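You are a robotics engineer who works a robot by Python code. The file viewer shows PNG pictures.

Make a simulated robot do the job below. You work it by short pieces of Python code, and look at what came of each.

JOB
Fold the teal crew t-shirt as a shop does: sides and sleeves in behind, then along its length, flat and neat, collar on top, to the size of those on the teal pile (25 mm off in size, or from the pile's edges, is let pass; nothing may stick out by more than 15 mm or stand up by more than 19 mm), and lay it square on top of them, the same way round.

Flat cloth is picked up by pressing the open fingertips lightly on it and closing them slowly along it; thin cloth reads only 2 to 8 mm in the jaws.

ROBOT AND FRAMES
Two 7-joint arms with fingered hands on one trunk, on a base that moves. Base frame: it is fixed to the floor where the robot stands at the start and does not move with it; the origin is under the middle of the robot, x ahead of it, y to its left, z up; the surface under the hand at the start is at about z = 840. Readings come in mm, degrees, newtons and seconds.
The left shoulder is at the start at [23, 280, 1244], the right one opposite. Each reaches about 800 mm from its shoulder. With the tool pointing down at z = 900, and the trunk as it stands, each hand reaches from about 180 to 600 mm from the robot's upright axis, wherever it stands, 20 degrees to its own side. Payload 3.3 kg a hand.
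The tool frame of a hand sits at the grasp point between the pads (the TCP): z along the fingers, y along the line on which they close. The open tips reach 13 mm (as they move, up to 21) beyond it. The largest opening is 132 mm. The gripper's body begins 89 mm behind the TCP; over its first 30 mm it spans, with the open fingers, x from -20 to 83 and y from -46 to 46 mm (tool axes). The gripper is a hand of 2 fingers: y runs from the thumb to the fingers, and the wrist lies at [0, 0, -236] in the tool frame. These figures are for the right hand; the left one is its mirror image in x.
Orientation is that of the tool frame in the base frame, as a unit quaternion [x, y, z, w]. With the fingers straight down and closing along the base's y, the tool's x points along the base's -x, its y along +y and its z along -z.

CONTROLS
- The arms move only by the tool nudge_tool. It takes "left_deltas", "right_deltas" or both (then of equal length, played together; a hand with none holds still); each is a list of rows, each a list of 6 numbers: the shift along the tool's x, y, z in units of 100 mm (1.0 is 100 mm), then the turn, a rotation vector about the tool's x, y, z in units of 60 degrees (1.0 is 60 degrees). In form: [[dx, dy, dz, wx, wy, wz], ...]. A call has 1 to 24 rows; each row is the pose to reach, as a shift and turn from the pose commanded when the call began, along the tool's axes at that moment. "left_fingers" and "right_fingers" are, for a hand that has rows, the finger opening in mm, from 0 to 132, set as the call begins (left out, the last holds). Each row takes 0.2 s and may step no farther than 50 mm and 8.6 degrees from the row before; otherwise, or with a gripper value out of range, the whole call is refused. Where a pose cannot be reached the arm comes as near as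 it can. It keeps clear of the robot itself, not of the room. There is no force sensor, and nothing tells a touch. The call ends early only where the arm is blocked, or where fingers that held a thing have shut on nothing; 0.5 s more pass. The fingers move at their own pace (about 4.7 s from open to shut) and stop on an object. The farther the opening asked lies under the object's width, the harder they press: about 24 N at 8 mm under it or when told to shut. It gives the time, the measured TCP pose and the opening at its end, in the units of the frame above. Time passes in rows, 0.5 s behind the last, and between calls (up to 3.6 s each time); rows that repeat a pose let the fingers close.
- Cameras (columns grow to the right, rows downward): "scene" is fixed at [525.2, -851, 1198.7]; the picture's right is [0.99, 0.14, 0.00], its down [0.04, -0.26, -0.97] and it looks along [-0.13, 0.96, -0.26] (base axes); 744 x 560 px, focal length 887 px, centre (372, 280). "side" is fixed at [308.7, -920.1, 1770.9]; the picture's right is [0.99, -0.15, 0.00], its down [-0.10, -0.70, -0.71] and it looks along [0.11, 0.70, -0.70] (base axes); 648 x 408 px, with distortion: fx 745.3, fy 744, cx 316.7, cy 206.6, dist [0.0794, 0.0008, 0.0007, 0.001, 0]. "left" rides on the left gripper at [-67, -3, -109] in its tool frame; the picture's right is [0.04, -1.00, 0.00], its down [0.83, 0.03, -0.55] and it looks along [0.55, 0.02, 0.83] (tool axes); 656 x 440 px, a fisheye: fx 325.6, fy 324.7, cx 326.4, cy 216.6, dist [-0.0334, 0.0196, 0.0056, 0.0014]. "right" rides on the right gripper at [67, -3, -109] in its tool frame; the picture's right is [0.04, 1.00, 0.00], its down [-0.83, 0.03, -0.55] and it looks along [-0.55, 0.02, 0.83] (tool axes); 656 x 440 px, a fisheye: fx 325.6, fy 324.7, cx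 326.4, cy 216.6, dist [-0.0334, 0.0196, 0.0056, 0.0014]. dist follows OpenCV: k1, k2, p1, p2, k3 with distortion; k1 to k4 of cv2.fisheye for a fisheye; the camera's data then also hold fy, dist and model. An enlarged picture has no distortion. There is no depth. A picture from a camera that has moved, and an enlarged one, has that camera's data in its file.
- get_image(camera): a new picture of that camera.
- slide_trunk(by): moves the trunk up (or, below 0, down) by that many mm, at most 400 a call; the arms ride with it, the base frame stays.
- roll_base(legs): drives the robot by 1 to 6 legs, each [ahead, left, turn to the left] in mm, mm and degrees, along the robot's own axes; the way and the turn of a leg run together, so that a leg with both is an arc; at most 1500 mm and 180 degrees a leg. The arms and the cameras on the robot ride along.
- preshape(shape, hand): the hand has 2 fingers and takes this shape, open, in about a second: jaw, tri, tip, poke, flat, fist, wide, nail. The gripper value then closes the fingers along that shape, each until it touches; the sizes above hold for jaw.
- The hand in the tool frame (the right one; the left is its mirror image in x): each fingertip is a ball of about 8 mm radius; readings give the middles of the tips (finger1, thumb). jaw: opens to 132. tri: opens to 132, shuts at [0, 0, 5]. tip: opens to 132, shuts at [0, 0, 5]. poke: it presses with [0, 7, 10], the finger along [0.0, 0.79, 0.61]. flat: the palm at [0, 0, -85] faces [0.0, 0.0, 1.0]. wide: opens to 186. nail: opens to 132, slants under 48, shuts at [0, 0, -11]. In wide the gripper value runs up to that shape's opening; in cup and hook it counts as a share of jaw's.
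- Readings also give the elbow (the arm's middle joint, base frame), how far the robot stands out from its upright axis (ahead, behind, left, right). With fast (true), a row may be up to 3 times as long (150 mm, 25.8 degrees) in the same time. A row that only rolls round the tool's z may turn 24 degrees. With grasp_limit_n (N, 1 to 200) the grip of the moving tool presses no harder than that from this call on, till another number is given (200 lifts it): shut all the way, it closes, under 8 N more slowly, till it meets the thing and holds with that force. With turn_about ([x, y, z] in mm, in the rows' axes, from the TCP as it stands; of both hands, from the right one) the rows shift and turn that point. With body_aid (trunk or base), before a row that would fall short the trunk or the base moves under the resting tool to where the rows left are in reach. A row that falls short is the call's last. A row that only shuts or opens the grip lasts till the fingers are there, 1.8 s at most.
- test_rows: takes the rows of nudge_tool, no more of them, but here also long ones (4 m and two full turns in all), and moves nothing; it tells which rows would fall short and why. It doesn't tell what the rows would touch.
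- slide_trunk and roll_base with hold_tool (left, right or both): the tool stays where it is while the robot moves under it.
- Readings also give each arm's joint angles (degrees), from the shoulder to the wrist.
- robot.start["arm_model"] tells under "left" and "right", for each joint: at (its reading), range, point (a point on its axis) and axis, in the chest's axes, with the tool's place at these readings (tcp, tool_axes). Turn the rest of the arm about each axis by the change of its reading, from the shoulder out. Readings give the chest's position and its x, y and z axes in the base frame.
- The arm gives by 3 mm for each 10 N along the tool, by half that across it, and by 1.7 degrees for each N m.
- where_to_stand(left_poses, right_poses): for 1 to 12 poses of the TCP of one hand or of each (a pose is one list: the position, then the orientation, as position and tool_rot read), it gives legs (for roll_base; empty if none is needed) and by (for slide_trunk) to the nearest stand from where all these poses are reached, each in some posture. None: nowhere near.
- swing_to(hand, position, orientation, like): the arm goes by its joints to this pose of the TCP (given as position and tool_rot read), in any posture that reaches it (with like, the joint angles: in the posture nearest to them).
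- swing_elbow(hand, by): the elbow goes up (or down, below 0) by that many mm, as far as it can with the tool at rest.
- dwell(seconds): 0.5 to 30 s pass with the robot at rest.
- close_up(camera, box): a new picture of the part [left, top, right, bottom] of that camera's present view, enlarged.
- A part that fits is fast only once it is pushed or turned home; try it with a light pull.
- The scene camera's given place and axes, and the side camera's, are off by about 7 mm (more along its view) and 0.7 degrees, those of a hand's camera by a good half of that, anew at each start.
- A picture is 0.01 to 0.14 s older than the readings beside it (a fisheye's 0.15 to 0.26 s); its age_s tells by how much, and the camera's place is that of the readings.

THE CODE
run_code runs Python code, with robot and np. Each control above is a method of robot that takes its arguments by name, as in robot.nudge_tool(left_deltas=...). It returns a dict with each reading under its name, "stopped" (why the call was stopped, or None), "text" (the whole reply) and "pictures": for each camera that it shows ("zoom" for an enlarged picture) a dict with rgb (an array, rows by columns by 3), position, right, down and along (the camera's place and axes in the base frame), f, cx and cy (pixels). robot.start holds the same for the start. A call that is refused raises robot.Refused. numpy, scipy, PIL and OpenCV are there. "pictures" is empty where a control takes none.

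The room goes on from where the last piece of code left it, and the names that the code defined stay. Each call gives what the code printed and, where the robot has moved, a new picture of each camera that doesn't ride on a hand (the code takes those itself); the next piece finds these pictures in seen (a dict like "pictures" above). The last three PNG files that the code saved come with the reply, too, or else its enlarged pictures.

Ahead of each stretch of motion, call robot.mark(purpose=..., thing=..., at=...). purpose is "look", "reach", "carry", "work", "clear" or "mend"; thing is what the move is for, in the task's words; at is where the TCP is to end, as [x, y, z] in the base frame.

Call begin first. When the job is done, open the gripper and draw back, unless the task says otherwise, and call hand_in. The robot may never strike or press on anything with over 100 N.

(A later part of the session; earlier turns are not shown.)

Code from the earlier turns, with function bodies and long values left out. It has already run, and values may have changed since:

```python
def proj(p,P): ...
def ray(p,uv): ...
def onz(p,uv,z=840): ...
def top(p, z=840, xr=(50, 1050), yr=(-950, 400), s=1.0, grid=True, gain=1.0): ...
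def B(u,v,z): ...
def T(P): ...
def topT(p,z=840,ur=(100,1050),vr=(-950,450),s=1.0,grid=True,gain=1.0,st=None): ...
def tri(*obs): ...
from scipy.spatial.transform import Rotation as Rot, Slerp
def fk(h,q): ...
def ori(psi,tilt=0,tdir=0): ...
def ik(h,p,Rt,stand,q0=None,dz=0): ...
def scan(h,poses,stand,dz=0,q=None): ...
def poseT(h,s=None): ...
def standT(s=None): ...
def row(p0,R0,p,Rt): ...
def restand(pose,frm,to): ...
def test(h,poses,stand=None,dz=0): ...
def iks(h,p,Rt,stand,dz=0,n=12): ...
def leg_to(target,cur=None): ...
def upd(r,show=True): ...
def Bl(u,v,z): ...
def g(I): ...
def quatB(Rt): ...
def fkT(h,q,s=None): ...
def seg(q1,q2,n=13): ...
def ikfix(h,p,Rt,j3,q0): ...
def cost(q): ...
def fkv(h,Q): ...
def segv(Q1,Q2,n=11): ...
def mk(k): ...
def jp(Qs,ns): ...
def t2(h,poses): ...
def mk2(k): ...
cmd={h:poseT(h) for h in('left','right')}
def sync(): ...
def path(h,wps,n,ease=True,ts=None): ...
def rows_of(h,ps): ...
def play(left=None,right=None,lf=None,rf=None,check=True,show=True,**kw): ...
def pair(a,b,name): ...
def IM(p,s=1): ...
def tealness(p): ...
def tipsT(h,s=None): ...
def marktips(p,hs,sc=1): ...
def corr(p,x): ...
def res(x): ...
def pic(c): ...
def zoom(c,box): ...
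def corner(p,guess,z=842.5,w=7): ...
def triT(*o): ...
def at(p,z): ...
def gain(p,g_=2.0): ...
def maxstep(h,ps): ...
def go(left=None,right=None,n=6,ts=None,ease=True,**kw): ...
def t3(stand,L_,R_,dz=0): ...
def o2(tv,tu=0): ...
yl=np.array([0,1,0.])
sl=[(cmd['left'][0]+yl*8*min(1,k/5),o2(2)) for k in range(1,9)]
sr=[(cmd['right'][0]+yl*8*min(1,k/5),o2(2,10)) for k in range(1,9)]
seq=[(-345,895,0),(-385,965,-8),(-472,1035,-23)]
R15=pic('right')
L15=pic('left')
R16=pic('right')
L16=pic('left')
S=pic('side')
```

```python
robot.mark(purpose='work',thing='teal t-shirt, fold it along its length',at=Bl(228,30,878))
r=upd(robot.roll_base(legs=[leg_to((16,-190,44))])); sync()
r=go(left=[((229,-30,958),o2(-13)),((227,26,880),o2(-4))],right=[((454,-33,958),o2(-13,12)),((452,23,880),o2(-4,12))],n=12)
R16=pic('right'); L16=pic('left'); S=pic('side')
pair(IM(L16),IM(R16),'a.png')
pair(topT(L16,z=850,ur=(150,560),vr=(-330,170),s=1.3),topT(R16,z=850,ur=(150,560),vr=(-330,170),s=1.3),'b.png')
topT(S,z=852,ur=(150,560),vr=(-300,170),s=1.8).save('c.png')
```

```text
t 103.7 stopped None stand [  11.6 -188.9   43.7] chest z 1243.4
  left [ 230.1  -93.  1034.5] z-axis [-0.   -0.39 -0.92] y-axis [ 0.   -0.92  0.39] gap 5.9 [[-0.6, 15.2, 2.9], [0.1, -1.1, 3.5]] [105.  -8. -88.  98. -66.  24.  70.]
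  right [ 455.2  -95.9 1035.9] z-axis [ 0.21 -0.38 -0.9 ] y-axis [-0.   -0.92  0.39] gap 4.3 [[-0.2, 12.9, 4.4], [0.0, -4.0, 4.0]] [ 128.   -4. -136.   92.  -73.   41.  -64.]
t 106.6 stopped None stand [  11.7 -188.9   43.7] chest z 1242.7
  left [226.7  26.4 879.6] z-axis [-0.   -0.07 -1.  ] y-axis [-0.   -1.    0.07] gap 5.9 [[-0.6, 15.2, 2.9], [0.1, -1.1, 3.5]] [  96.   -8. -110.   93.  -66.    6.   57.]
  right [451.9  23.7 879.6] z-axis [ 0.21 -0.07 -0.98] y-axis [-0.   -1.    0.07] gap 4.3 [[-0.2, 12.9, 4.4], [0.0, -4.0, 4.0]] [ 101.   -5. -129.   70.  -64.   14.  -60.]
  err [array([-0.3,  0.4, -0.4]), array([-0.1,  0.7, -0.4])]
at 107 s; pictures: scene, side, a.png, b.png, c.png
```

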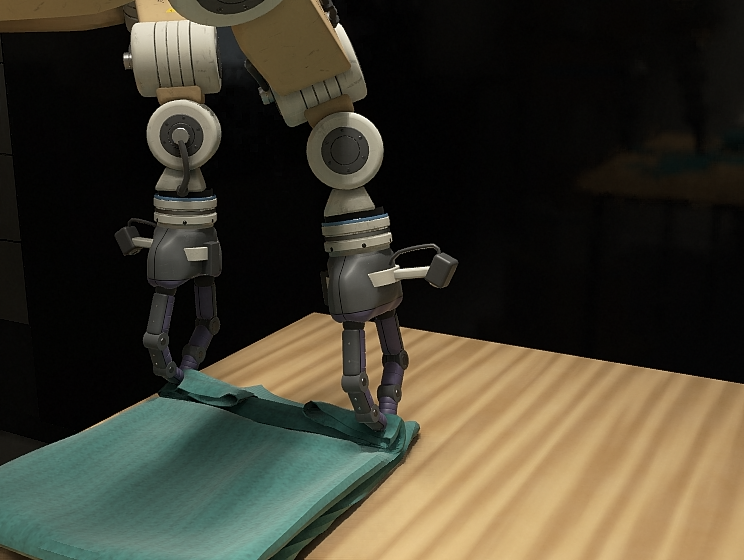

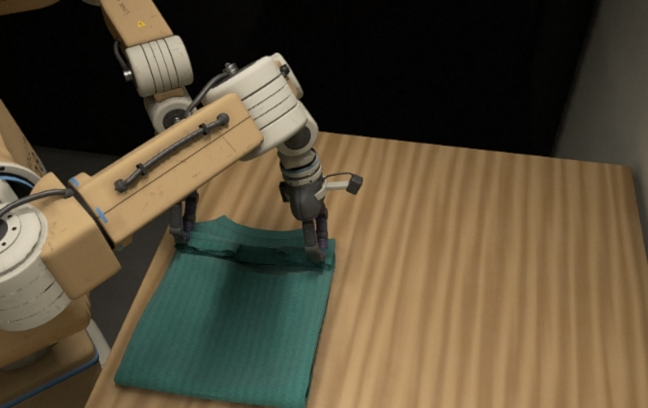

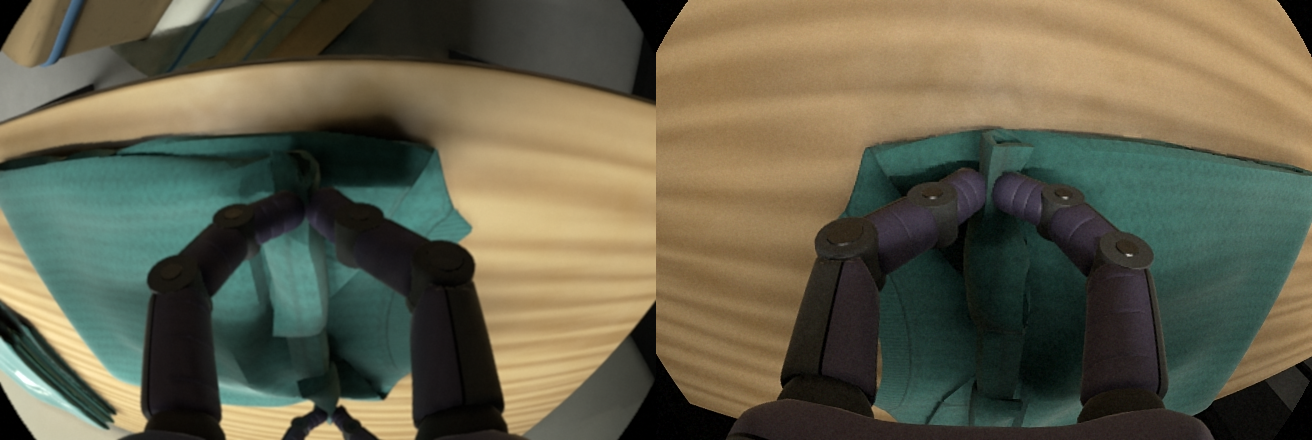

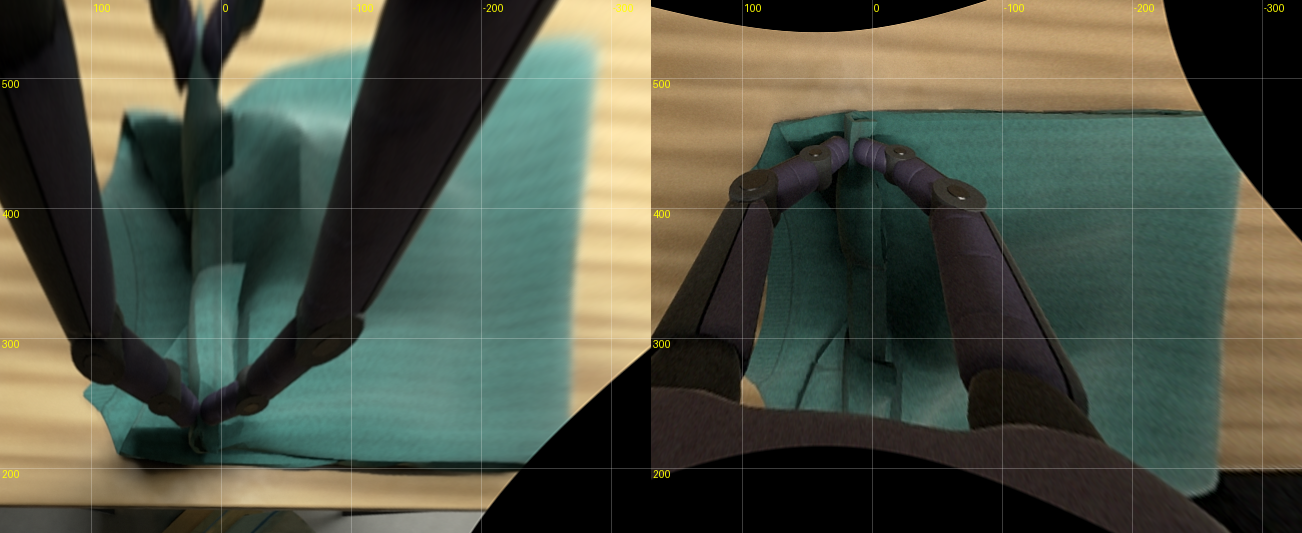

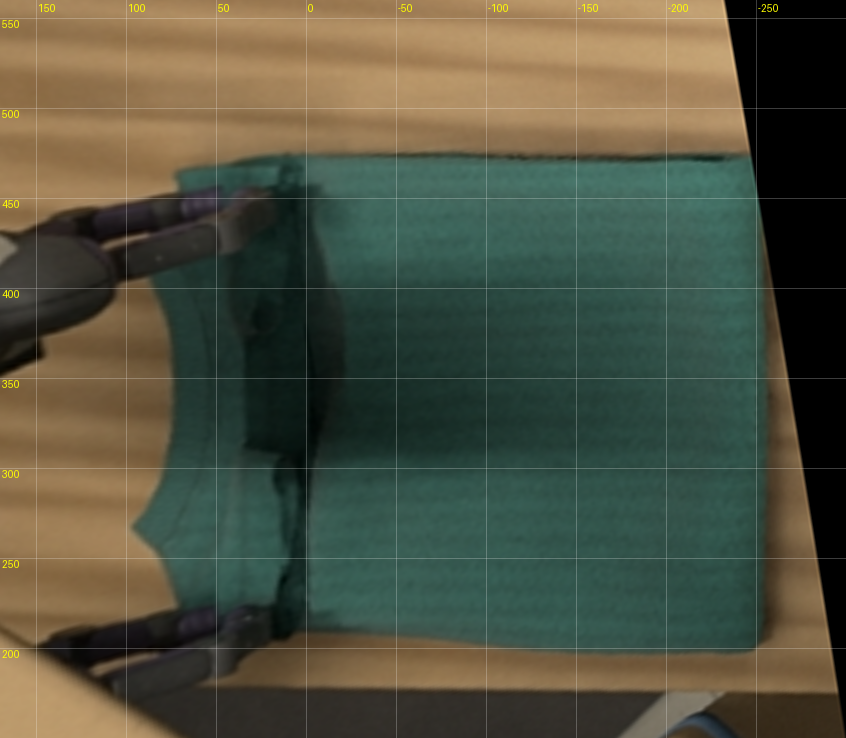

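```python
r=go(left=[((226,34,871),o2(-4))],right=[((451,31,871),o2(-4,12))],n=3,show=False)
r=go(left=[((226,32,873),o2(-2)),((228,26,876),o2(0))],right=[((451,29,873),o2(-2,12)),((449,23,876),o2(0,12))],n=9,lf=56,rf=56)
z1=zoom('scene',[130,330,450,480]); z2=zoom('side',[160,200,350,300]); pair(gain(z1,1.4),gain(z2,1.4),'a.png')
pair(gain(zoom('left',[170,90,480,430]),1.2),gain(zoom('right',[170,90,480,430]),1.7),'b.png')
```

```text
t 109.7 stopped None stand [  11.7 -188.9   43.7] chest z 1244.1
  left [228.3  26.5 876.1] z-axis [-0. -0. -1.] y-axis [-0. -1.  0.] gap 56.8 [[-0.4, 35.7, 5.4], [-0.2, -37.2, 5.8]] [  96.  -12. -111.   92.  -68.    4.   59.]
  right [449.   23.6 875.5] z-axis [ 0.2  -0.   -0.98] y-axis [-0. -1.  0.] gap 56.4 [[0.0, 36.3, 5.2], [0.0, -37.0, 4.7]] [  99.   -0. -124.   76.  -65.    6.  -59.]
  err [array([0.3, 0.5, 0.1]), array([ 0. ,  0.6, -0.5])]
at 110 s; pictures: scene, side, a.png, b.png
```

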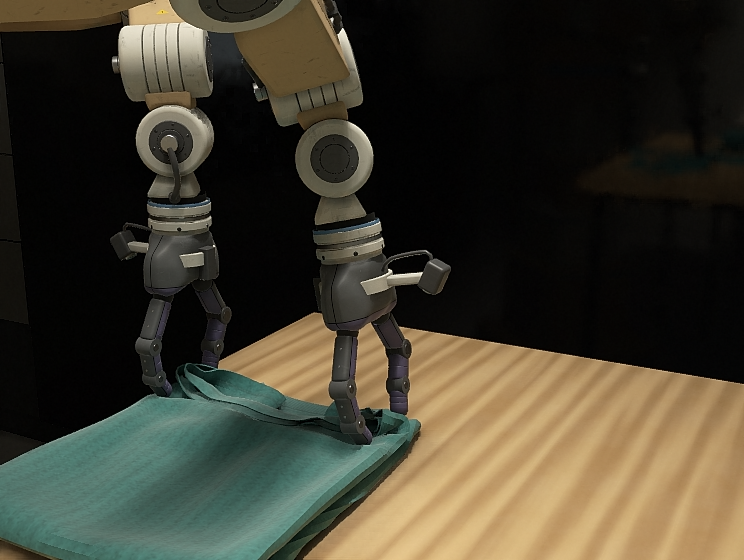

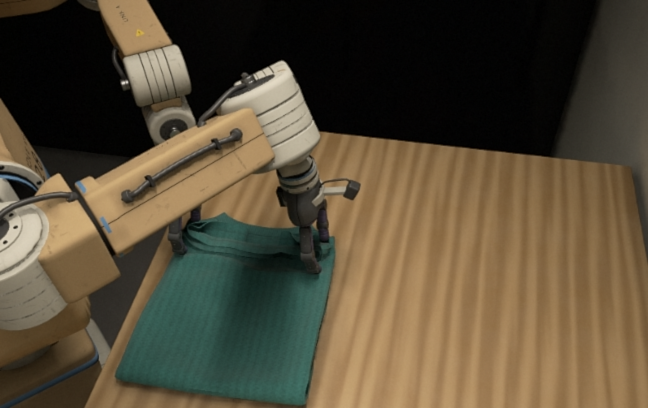

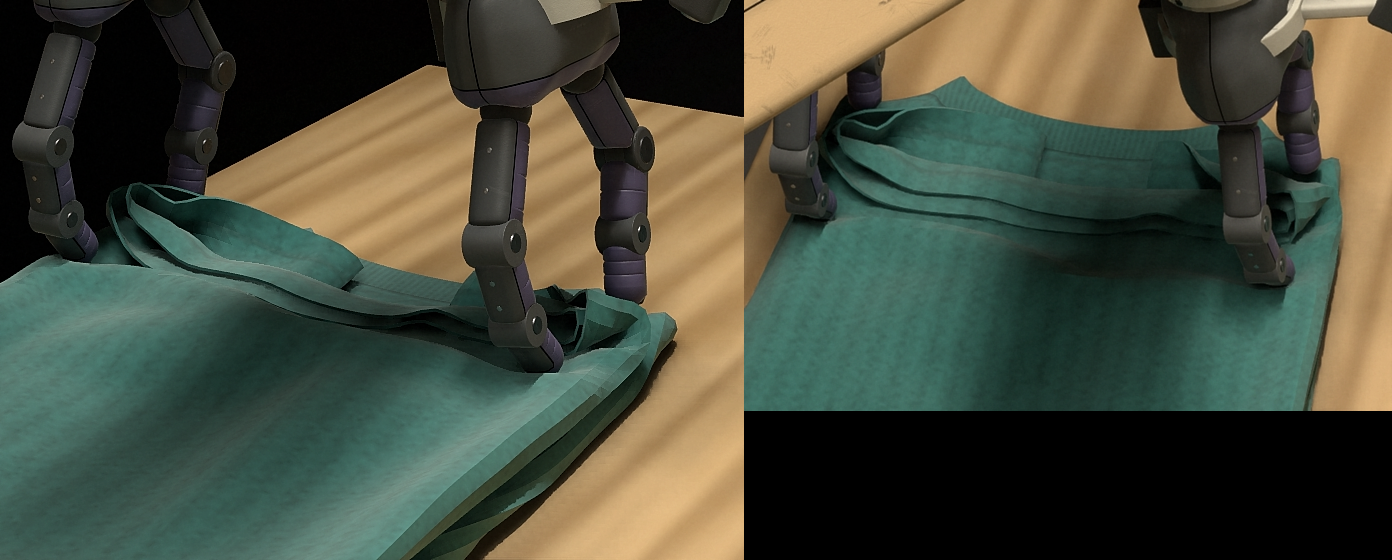

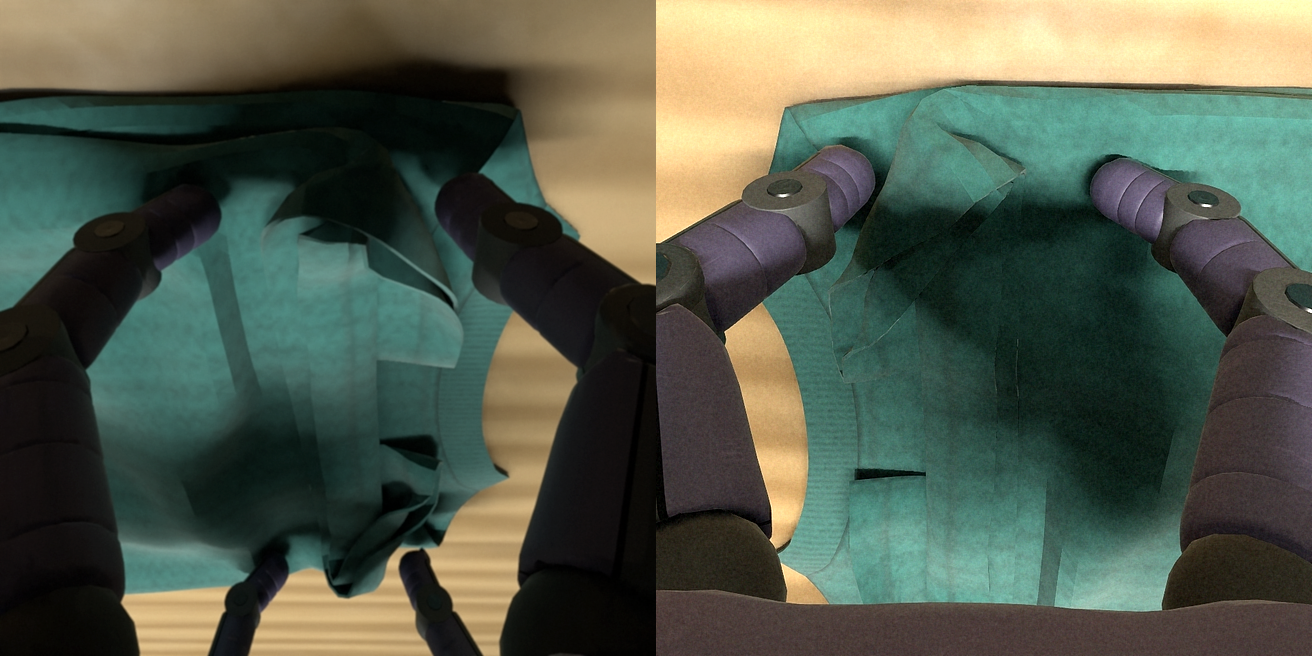

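```python
def by_tip(p,Rt,yoff): return (np.array(p,float)-Rt.apply([0,yoff,5.0]),Rt)
robot.mark(purpose='work',thing='teal t-shirt, smooth the hem flat',at=Bl(236,105,880))
Lw=[by_tip((233,12,869),o2(2),36),by_tip((238,42,865),o2(6),36),by_tip((238,68,863),o2(9),36),by_tip((236,78,885),o2(10),36)]
Rw=[by_tip((446,10,869),o2(2,12),36),by_tip((442,42,865),o2(6,12),36),by_tip((442,68,863),o2(9,12),36),by_tip((442,78,885),o2(10,12),36)]
r=go(left=Lw,right=Rw,n=13,ts=np.array([0,0.24,0.52,0.78,1]),ease=False)
z1=zoom('scene',[130,330,450,480]); z2=zoom('side',[160,200,350,300]); pair(gain(z1,1.4),gain(z2,1.4),'a.png')
pair(gain(zoom('left',[60,90,400,430]),1.2),gain(zoom('right',[250,90,590,430]),1.7),'b.png')
```

```text
t 113.0 stopped None stand [  11.7 -188.9   43.7] chest z 1240.4
  left [236.1 113.6 896.5] z-axis [ 0.    0.17 -0.99] y-axis [-0.   -0.99 -0.17] gap 56.8 [[-0.4, 35.7, 5.4], [-0.2, -37.2, 5.8]] [ 103.   -9. -116.   90.  -70.    6.   54.]
  right [440.1 113.6 896.2] z-axis [ 0.21  0.17 -0.96] y-axis [-0.   -0.98 -0.17] gap 56.1 [[0.0, 36.3, 5.2], [0.0, -37.0, 4.7]] [  98.   -8. -123.   61.  -60.    7.  -62.]
  err [array([0.1, 1.1, 0.3]), array([-0.9,  1. ,  0.1])]
at 113 s; pictures: scene, side, a.png, b.png
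```

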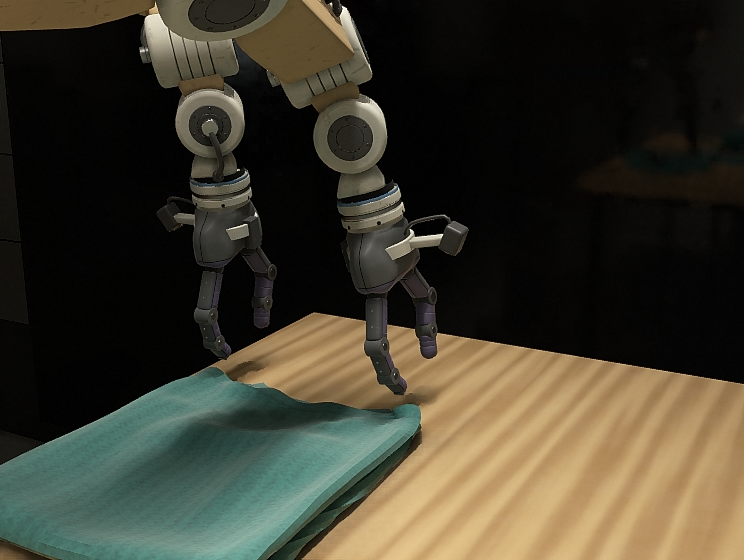

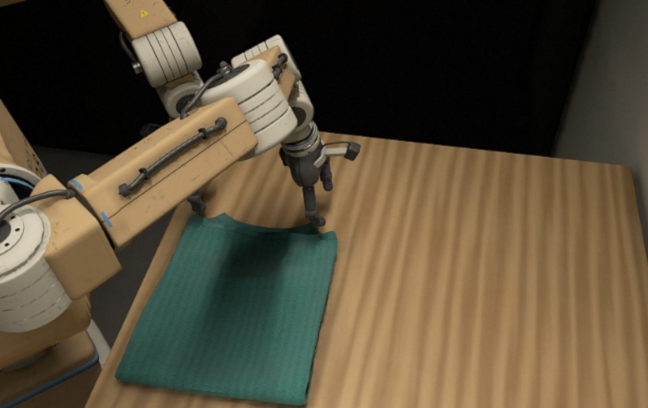

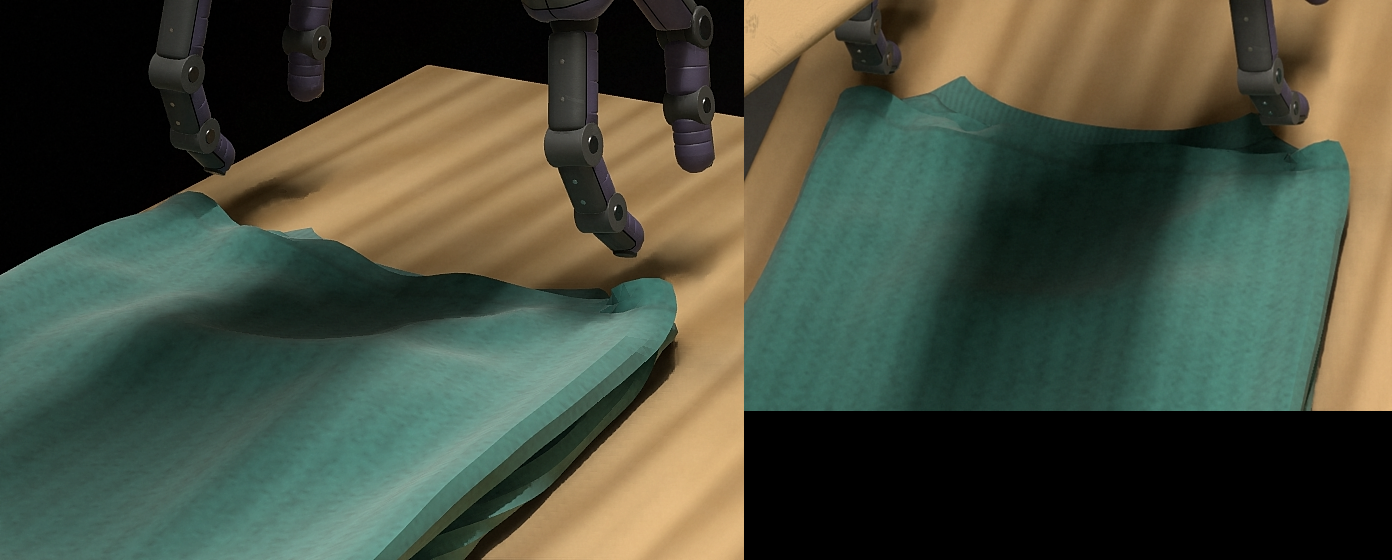

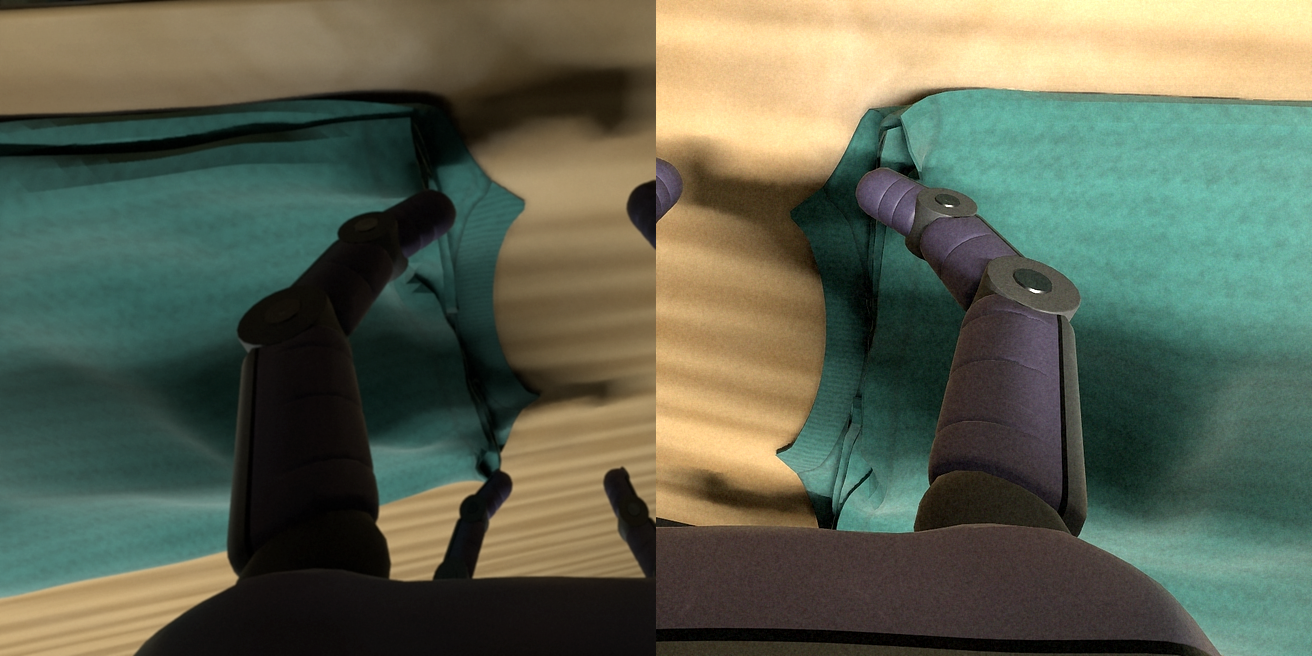

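```python
R17=pic('right'); L17=pic('left'); S=pic('side')
zl2=zoom('left',[220,110,360,250]); zr2=zoom('right',[300,110,440,250])
pair(gain(zl2,2.0),gain(zr2,1.8),'a.png')
pair(topT(L17,z=853,ur=(180,330),vr=(-40,130),s=4,gain=1.6),topT(R17,z=853,ur=(350,500),vr=(-40,130),s=4,gain=1.5),'b.png')
topT(S,z=858,ur=(150,560),vr=(-300,170),s=1.8).save('c.png')
print(triT((z1,(192,192)),(z2,(106,87))),triT((z1,(662,279)),(z2,(589,142))))
```

```text
(array([217.6,  79.1, 862.2]), [3.1, 3.1]) (array([462.4,  69.4, 871.8]), [0.4, 0.4])
at 113 s; pictures: a.png, b.png, c.png
```

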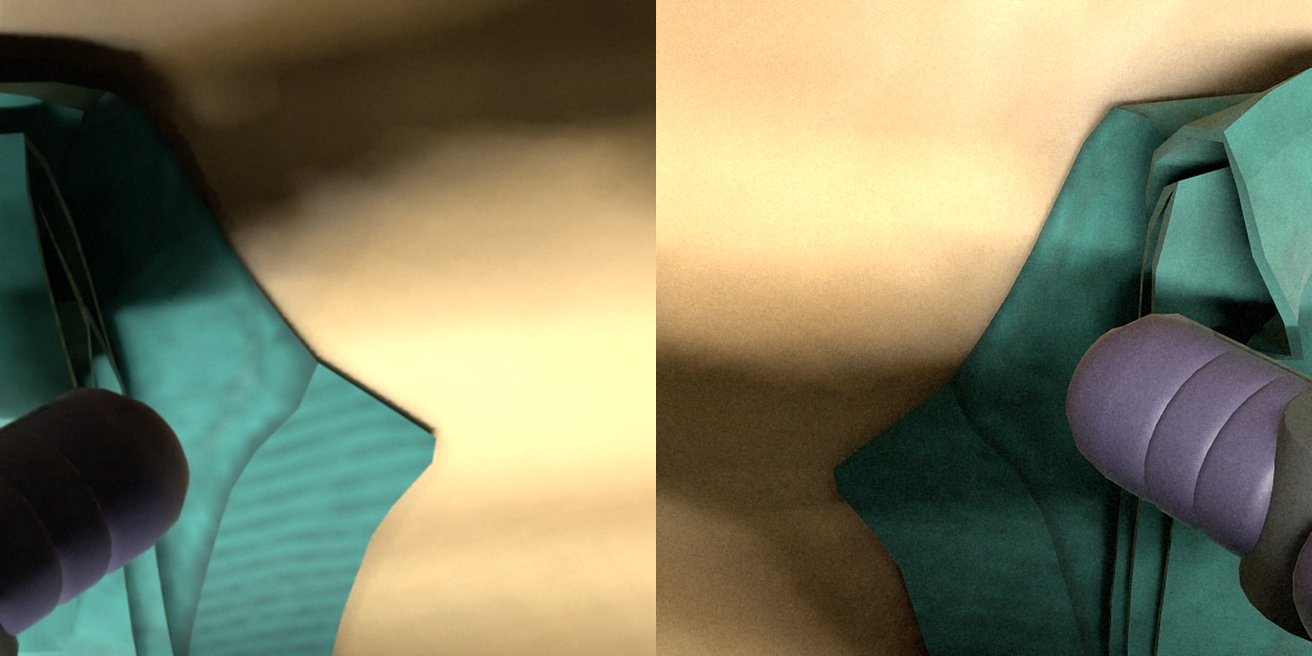

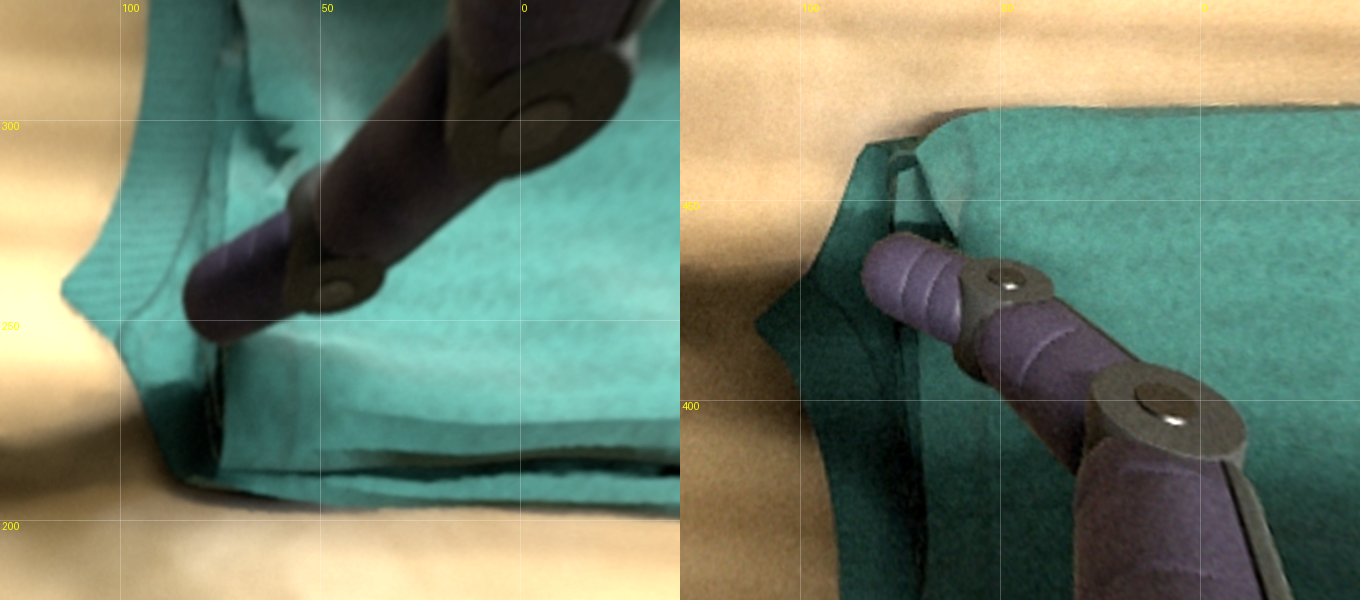

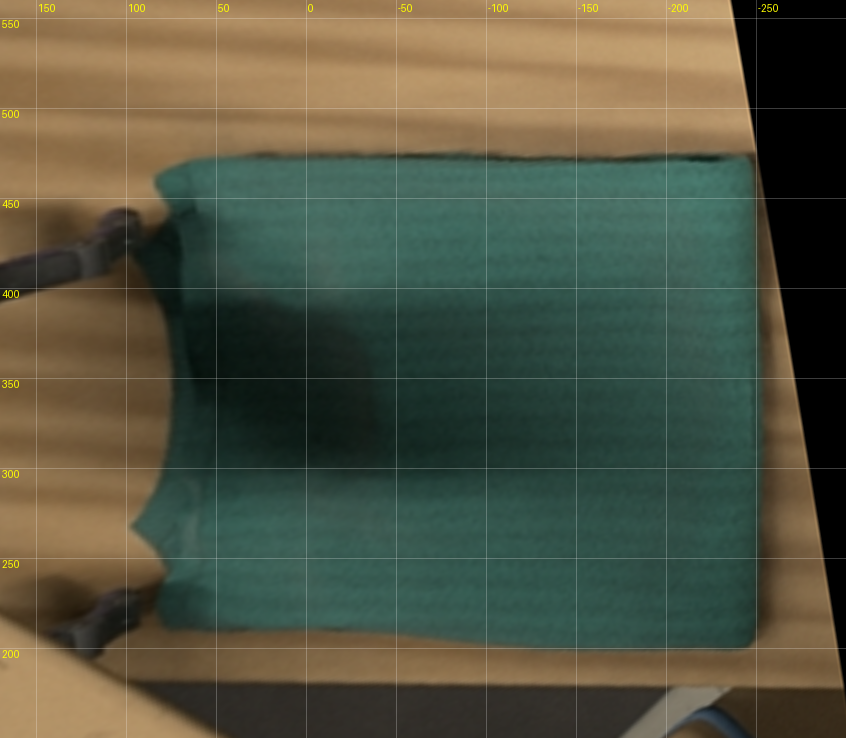

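```python
robot.mark(purpose='reach',thing='teal t-shirt, both shoulder corners with the hem',at=Bl(232,51,856))
r=go(left=[((233,62,900),o2(-3)),((232,51,880),o2(-6)),((232,51,856),o2(-6))],right=[((443,60,900),o2(-3,12)),((444,49,880),o2(-6,12)),((444,49,856),o2(-6,12))],n=12,ts=np.array([0,0.45,0.7,1]))
pair(gain(zoom('left',[170,90,480,330]),1.6),gain(zoom('right',[170,90,480,330]),1.8),'a.png')
```

```text
t 115.7 stopped None stand [  11.7 -188.9   43.7] chest z 1240.5
  left [231.9  51.4 857.8] z-axis [ 0.   -0.1  -0.99] y-axis [-0.   -0.99  0.1 ] gap 56.4 [[-0.4, 35.7, 5.4], [-0.2, -37.2, 5.8]] [  93.   -5. -113.   89.  -62.    6.   50.]
  right [443.5  50.8 858.4] z-axis [ 0.21 -0.1  -0.97] y-axis [ 0.   -0.99  0.1 ] gap 56.4 [[-1.0, 36.9, 4.8], [-0.3, -36.4, 5.1]] [  93.  -15. -132.   49.  -68.   20.  -70.]
  err [array([-0.1,  0.4,  1.8]), array([-0.5,  1.8,  2.4])]
at 116 s; pictures: scene, side, a.png
```

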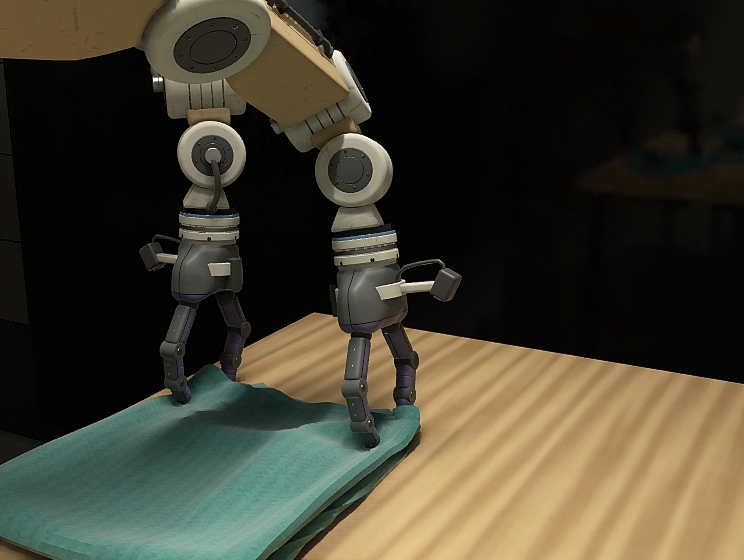

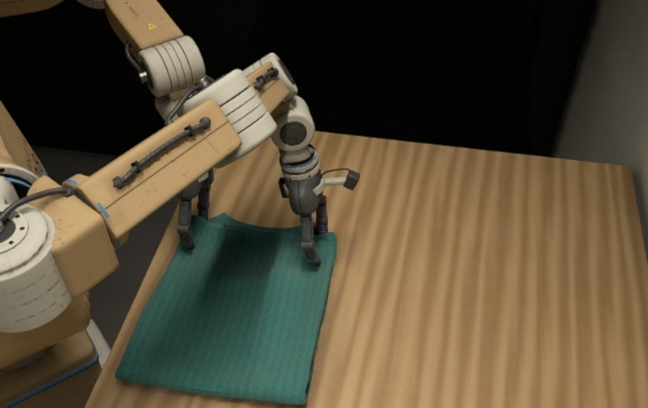

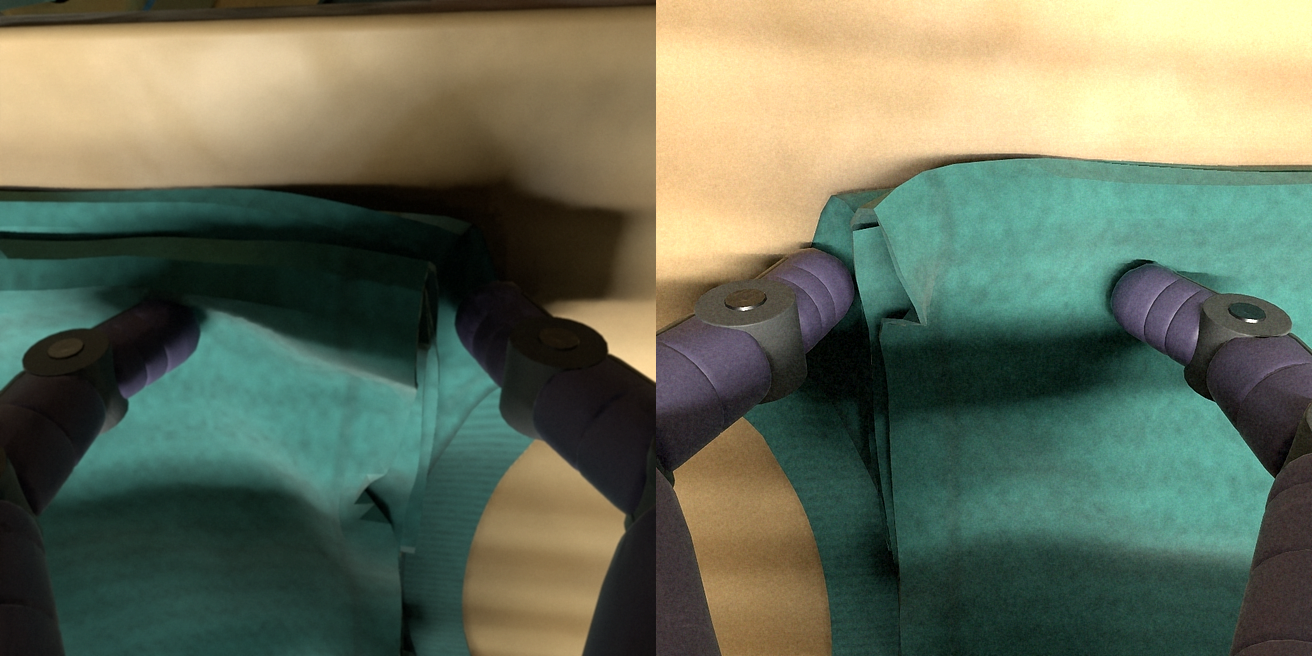

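```python
sl=[(cmd['left'][0]+np.array([0,-12*min(1,k/8),-1]),o2(-6)) for k in range(1,13)]; sr=[(cmd['right'][0]+np.array([0,-12*min(1,k/8),-1]),o2(-6,12)) for k in range(1,13)]
r=play(left=sl,right=sr,lf=0,rf=0)
pair(gain(zoom('left',[170,90,480,330]),1.6),gain(zoom('right',[170,90,480,330]),1.8),'a.png')
robot.mark(purpose='carry',thing='folded teal t-shirt',at=Bl(232,36,905))
r=go(left=[((231,36,905),o2(-2))],right=[((445,34,905),o2(-2,12))],n=6)
pair(gain(zoom('left',[170,90,480,400]),1.6),gain(zoom('right',[170,90,480,400]),1.8),'b.png')
gain(zoom('scene',[130,320,450,500]),1.5).save('c.png')
```

```text
t 118.6 stopped None stand [  11.7 -188.9   43.7] chest z 1240.3
  left [231.7  39.1 856.6] z-axis [ 0.   -0.11 -0.99] y-axis [-0.   -0.99  0.11] gap 16.8 [[0.2, 25.0, 2.9], [0.4, 1.8, 2.4]] [  93.   -6. -113.   89.  -62.    6.   52.]
  right [442.9  37.4 856.8] z-axis [ 0.2  -0.11 -0.97] y-axis [ 0.   -0.99  0.11] gap 18.5 [[0.2, 27.4, 4.3], [-0.8, 1.1, 1.6]] [  94.  -12. -130.   55.  -68.   16.  -67.]
  err [array([-0.3,  0.1,  1.6]), array([-1.1,  0.4,  1.8])]
t 121.8 stopped None stand [  11.7 -188.9   43.7] chest z 1239.7
  left [231.3  36.4 905. ] z-axis [-0.   -0.03 -1.  ] y-axis [-0.   -1.    0.03] gap 15.5 [[-0.2, 22.9, 3.1], [0.4, 1.8, 2.4]] [ 101.   -8. -109.   94.  -67.    9.   59.]
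  right [444.9  34.7 905.2] z-axis [ 0.21 -0.04 -0.98] y-axis [ 0.   -1.    0.04] gap 11.9 [[0.3, 25.5, 3.9], [-0.6, 4.4, 1.8]] [ 101.   -3. -120.   71.  -71.   10.  -63.]
  err [array([0.3, 0.4, 0. ]), array([-0.1,  0.7,  0.2])]
at 122 s; pictures: scene, side, a.png, b.png, c.png
```

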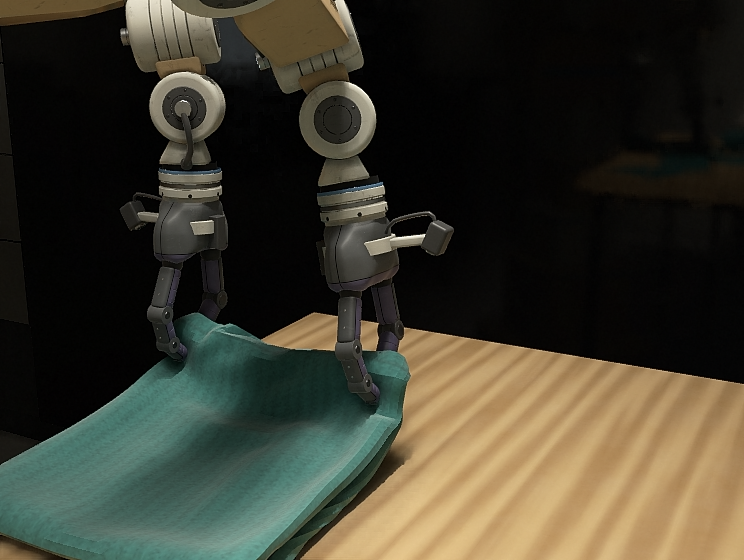

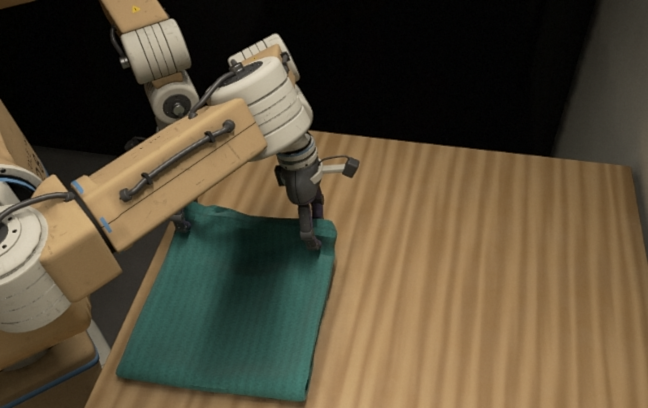

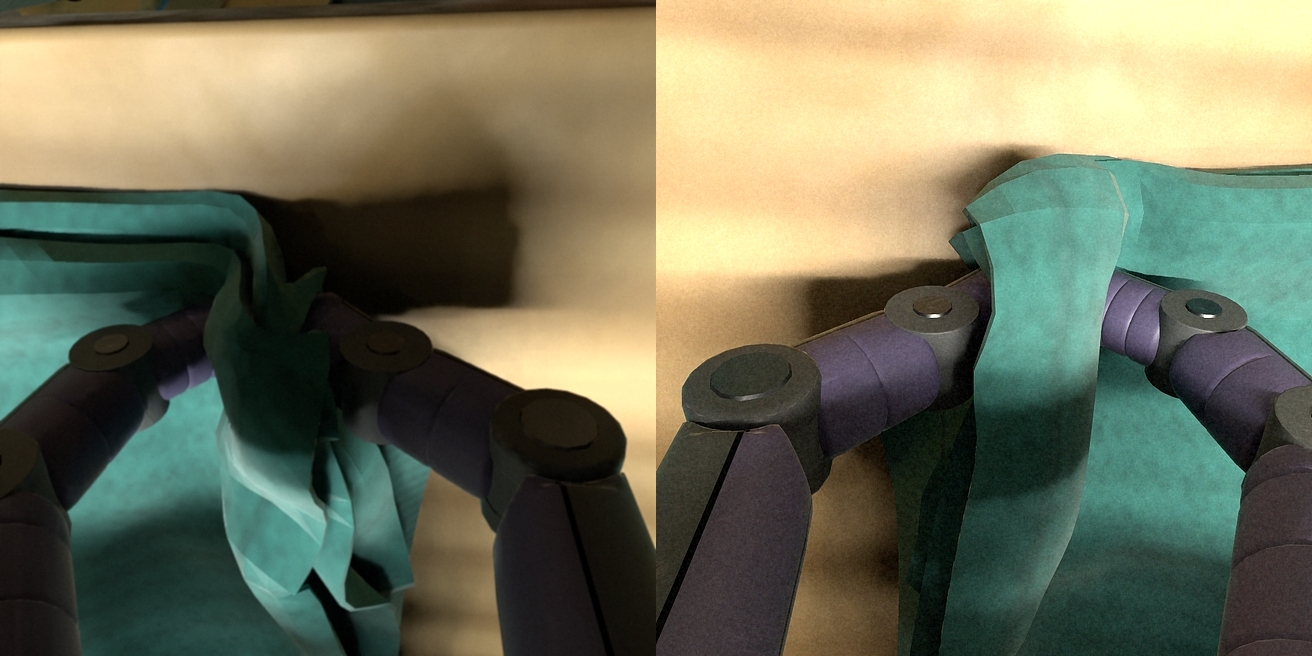

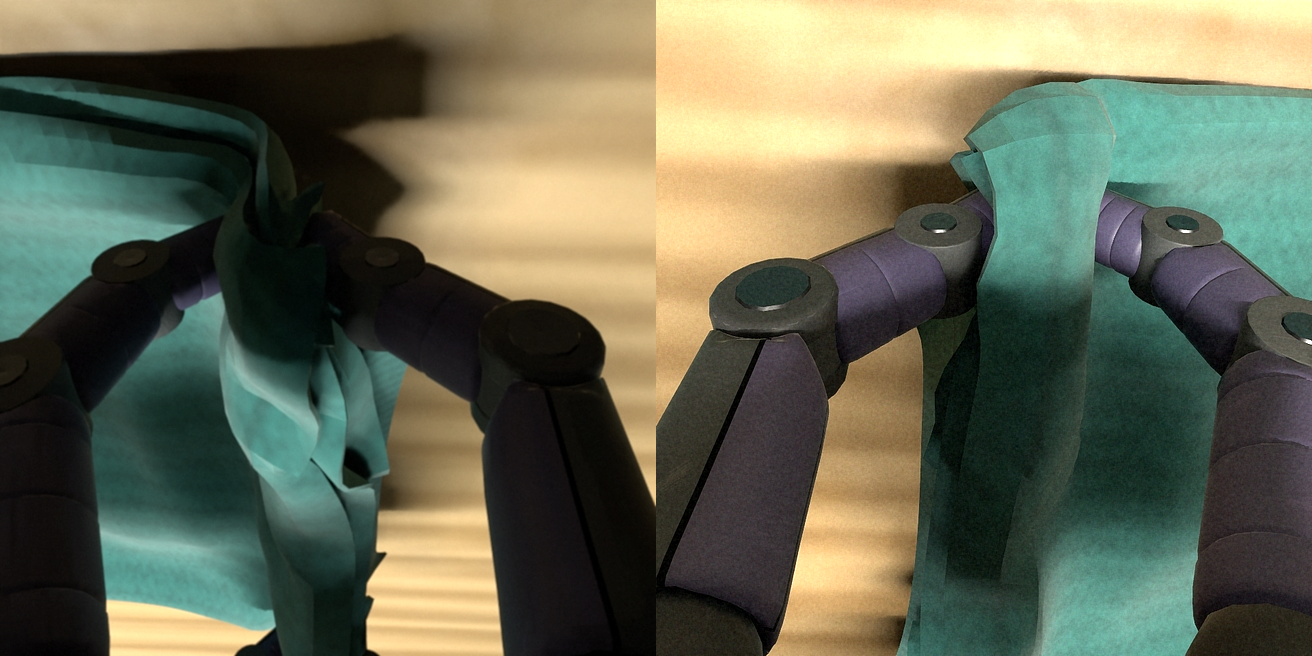

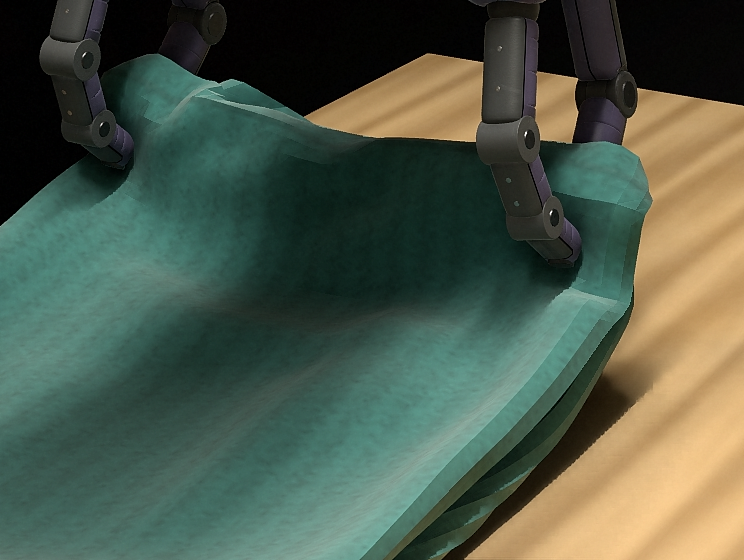

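```python
def pk(M,z,phi,t,tuL=0,tuR=0,s=107):
    d=np.array([-np.sin(np.radians(phi)),np.cos(np.radians(phi)),0]); M=np.array([M[0],M[1],z],float); Rz=Rot.from_euler('z',phi-90,degrees=True)
    return (M+s*d,Rz*o2(t,tuL)),(M-s*d,Rz*o2(t,tuR))
def both(seq): return dict(left=[x[0] for x in seq],right=[x[1] for x in seq])
seq=[pk((338,32),1000,90,0,0,12),pk((336,32),1125,87,4,0,12),pk((328,58),1195,70,16,3,6),pk((327,112),1235,44,32,5,-5)]
print(t3(standT(),*both(seq).values()))
PST=(48,-591,0)
seq2=[pk((485,-591),1235,0,32,5,-5),pk((640,-591),1240,0,55,5,-5),pk((775,-591),1225,0,72,5,-5),pk((760,-591),1180,0,70,5,-5),pk((620,-591),1050,0,60,5,-5),pk((470,-591),925,0,55,5,-5),pk((400,-591),915,0,20,0,0)]
print(t3(PST,*both(seq2).values()))
```

```text
every row is in reach
left hand would fall short: row 6 (row 6: the arm would meet the robot's body; short by 26.0 mm and 1.0 degrees; another posture of the || right hand would fall short: row 6 (row 6: the arm would meet the robot's body; short by 26.0 mm and 1.0 degrees; another posture of th
at 122 s; pictures: scene, side
```

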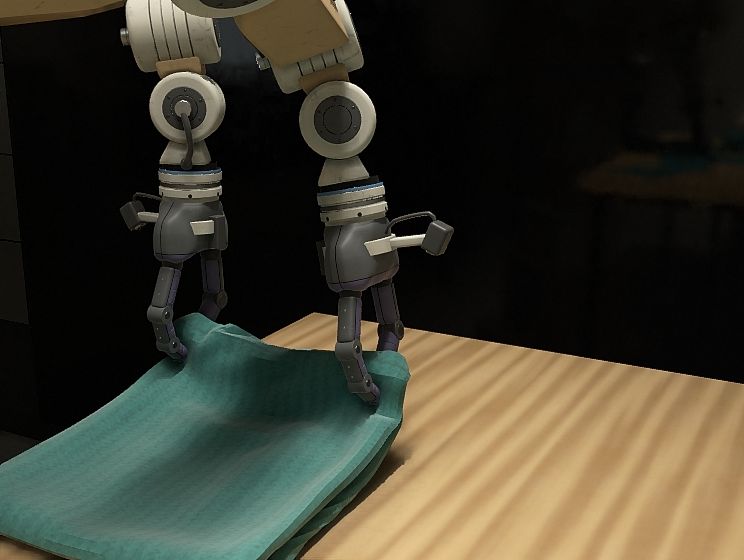

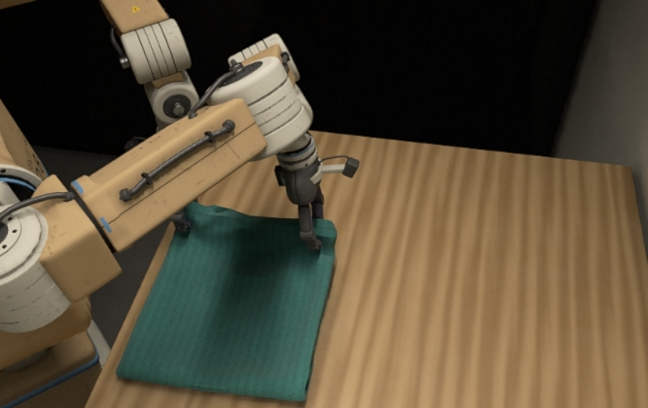

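```python
robot.mark(purpose='carry',thing='folded teal t-shirt',at=Bl(253,189,1235))
r=go(**both(seq),n=24)
R18=pic('right'); L18=pic('left'); pair(IM(L18),IM(R18),'a.png')
pair(gain(zoom('scene',[120,0,480,420]),1.5),gain(zoom('side',[130,0,400,260]),1.5),'b.png')
```

```text
t 127.1 stopped None stand [  11.7 -188.9   43.7] chest z 1243.1
  left [ 252.4  189.8 1234.8] z-axis [ 0.44  0.3  -0.85] y-axis [-0.61 -0.59 -0.53] gap 12.5 [[0.1, 21.7, 2.9], [0.1, 0.2, 3.8]] [ 155.   12. -116.  105.  -59.   25.    4.]
  right [ 401.1   35.8 1234.2] z-axis [ 0.31  0.43 -0.85] y-axis [-0.61 -0.59 -0.52] gap 11.2 [[-0.4, 24.1, 4.0], [-0.6, 4.4, 1.8]] [ 148.   14. -106.  103.  -69.   22.    0.]
  err [array([-0.2,  0.9, -0.2]), array([-0.2,  0.8, -0.8])]
at 129 s; pictures: scene, side, a.png, b.png
```

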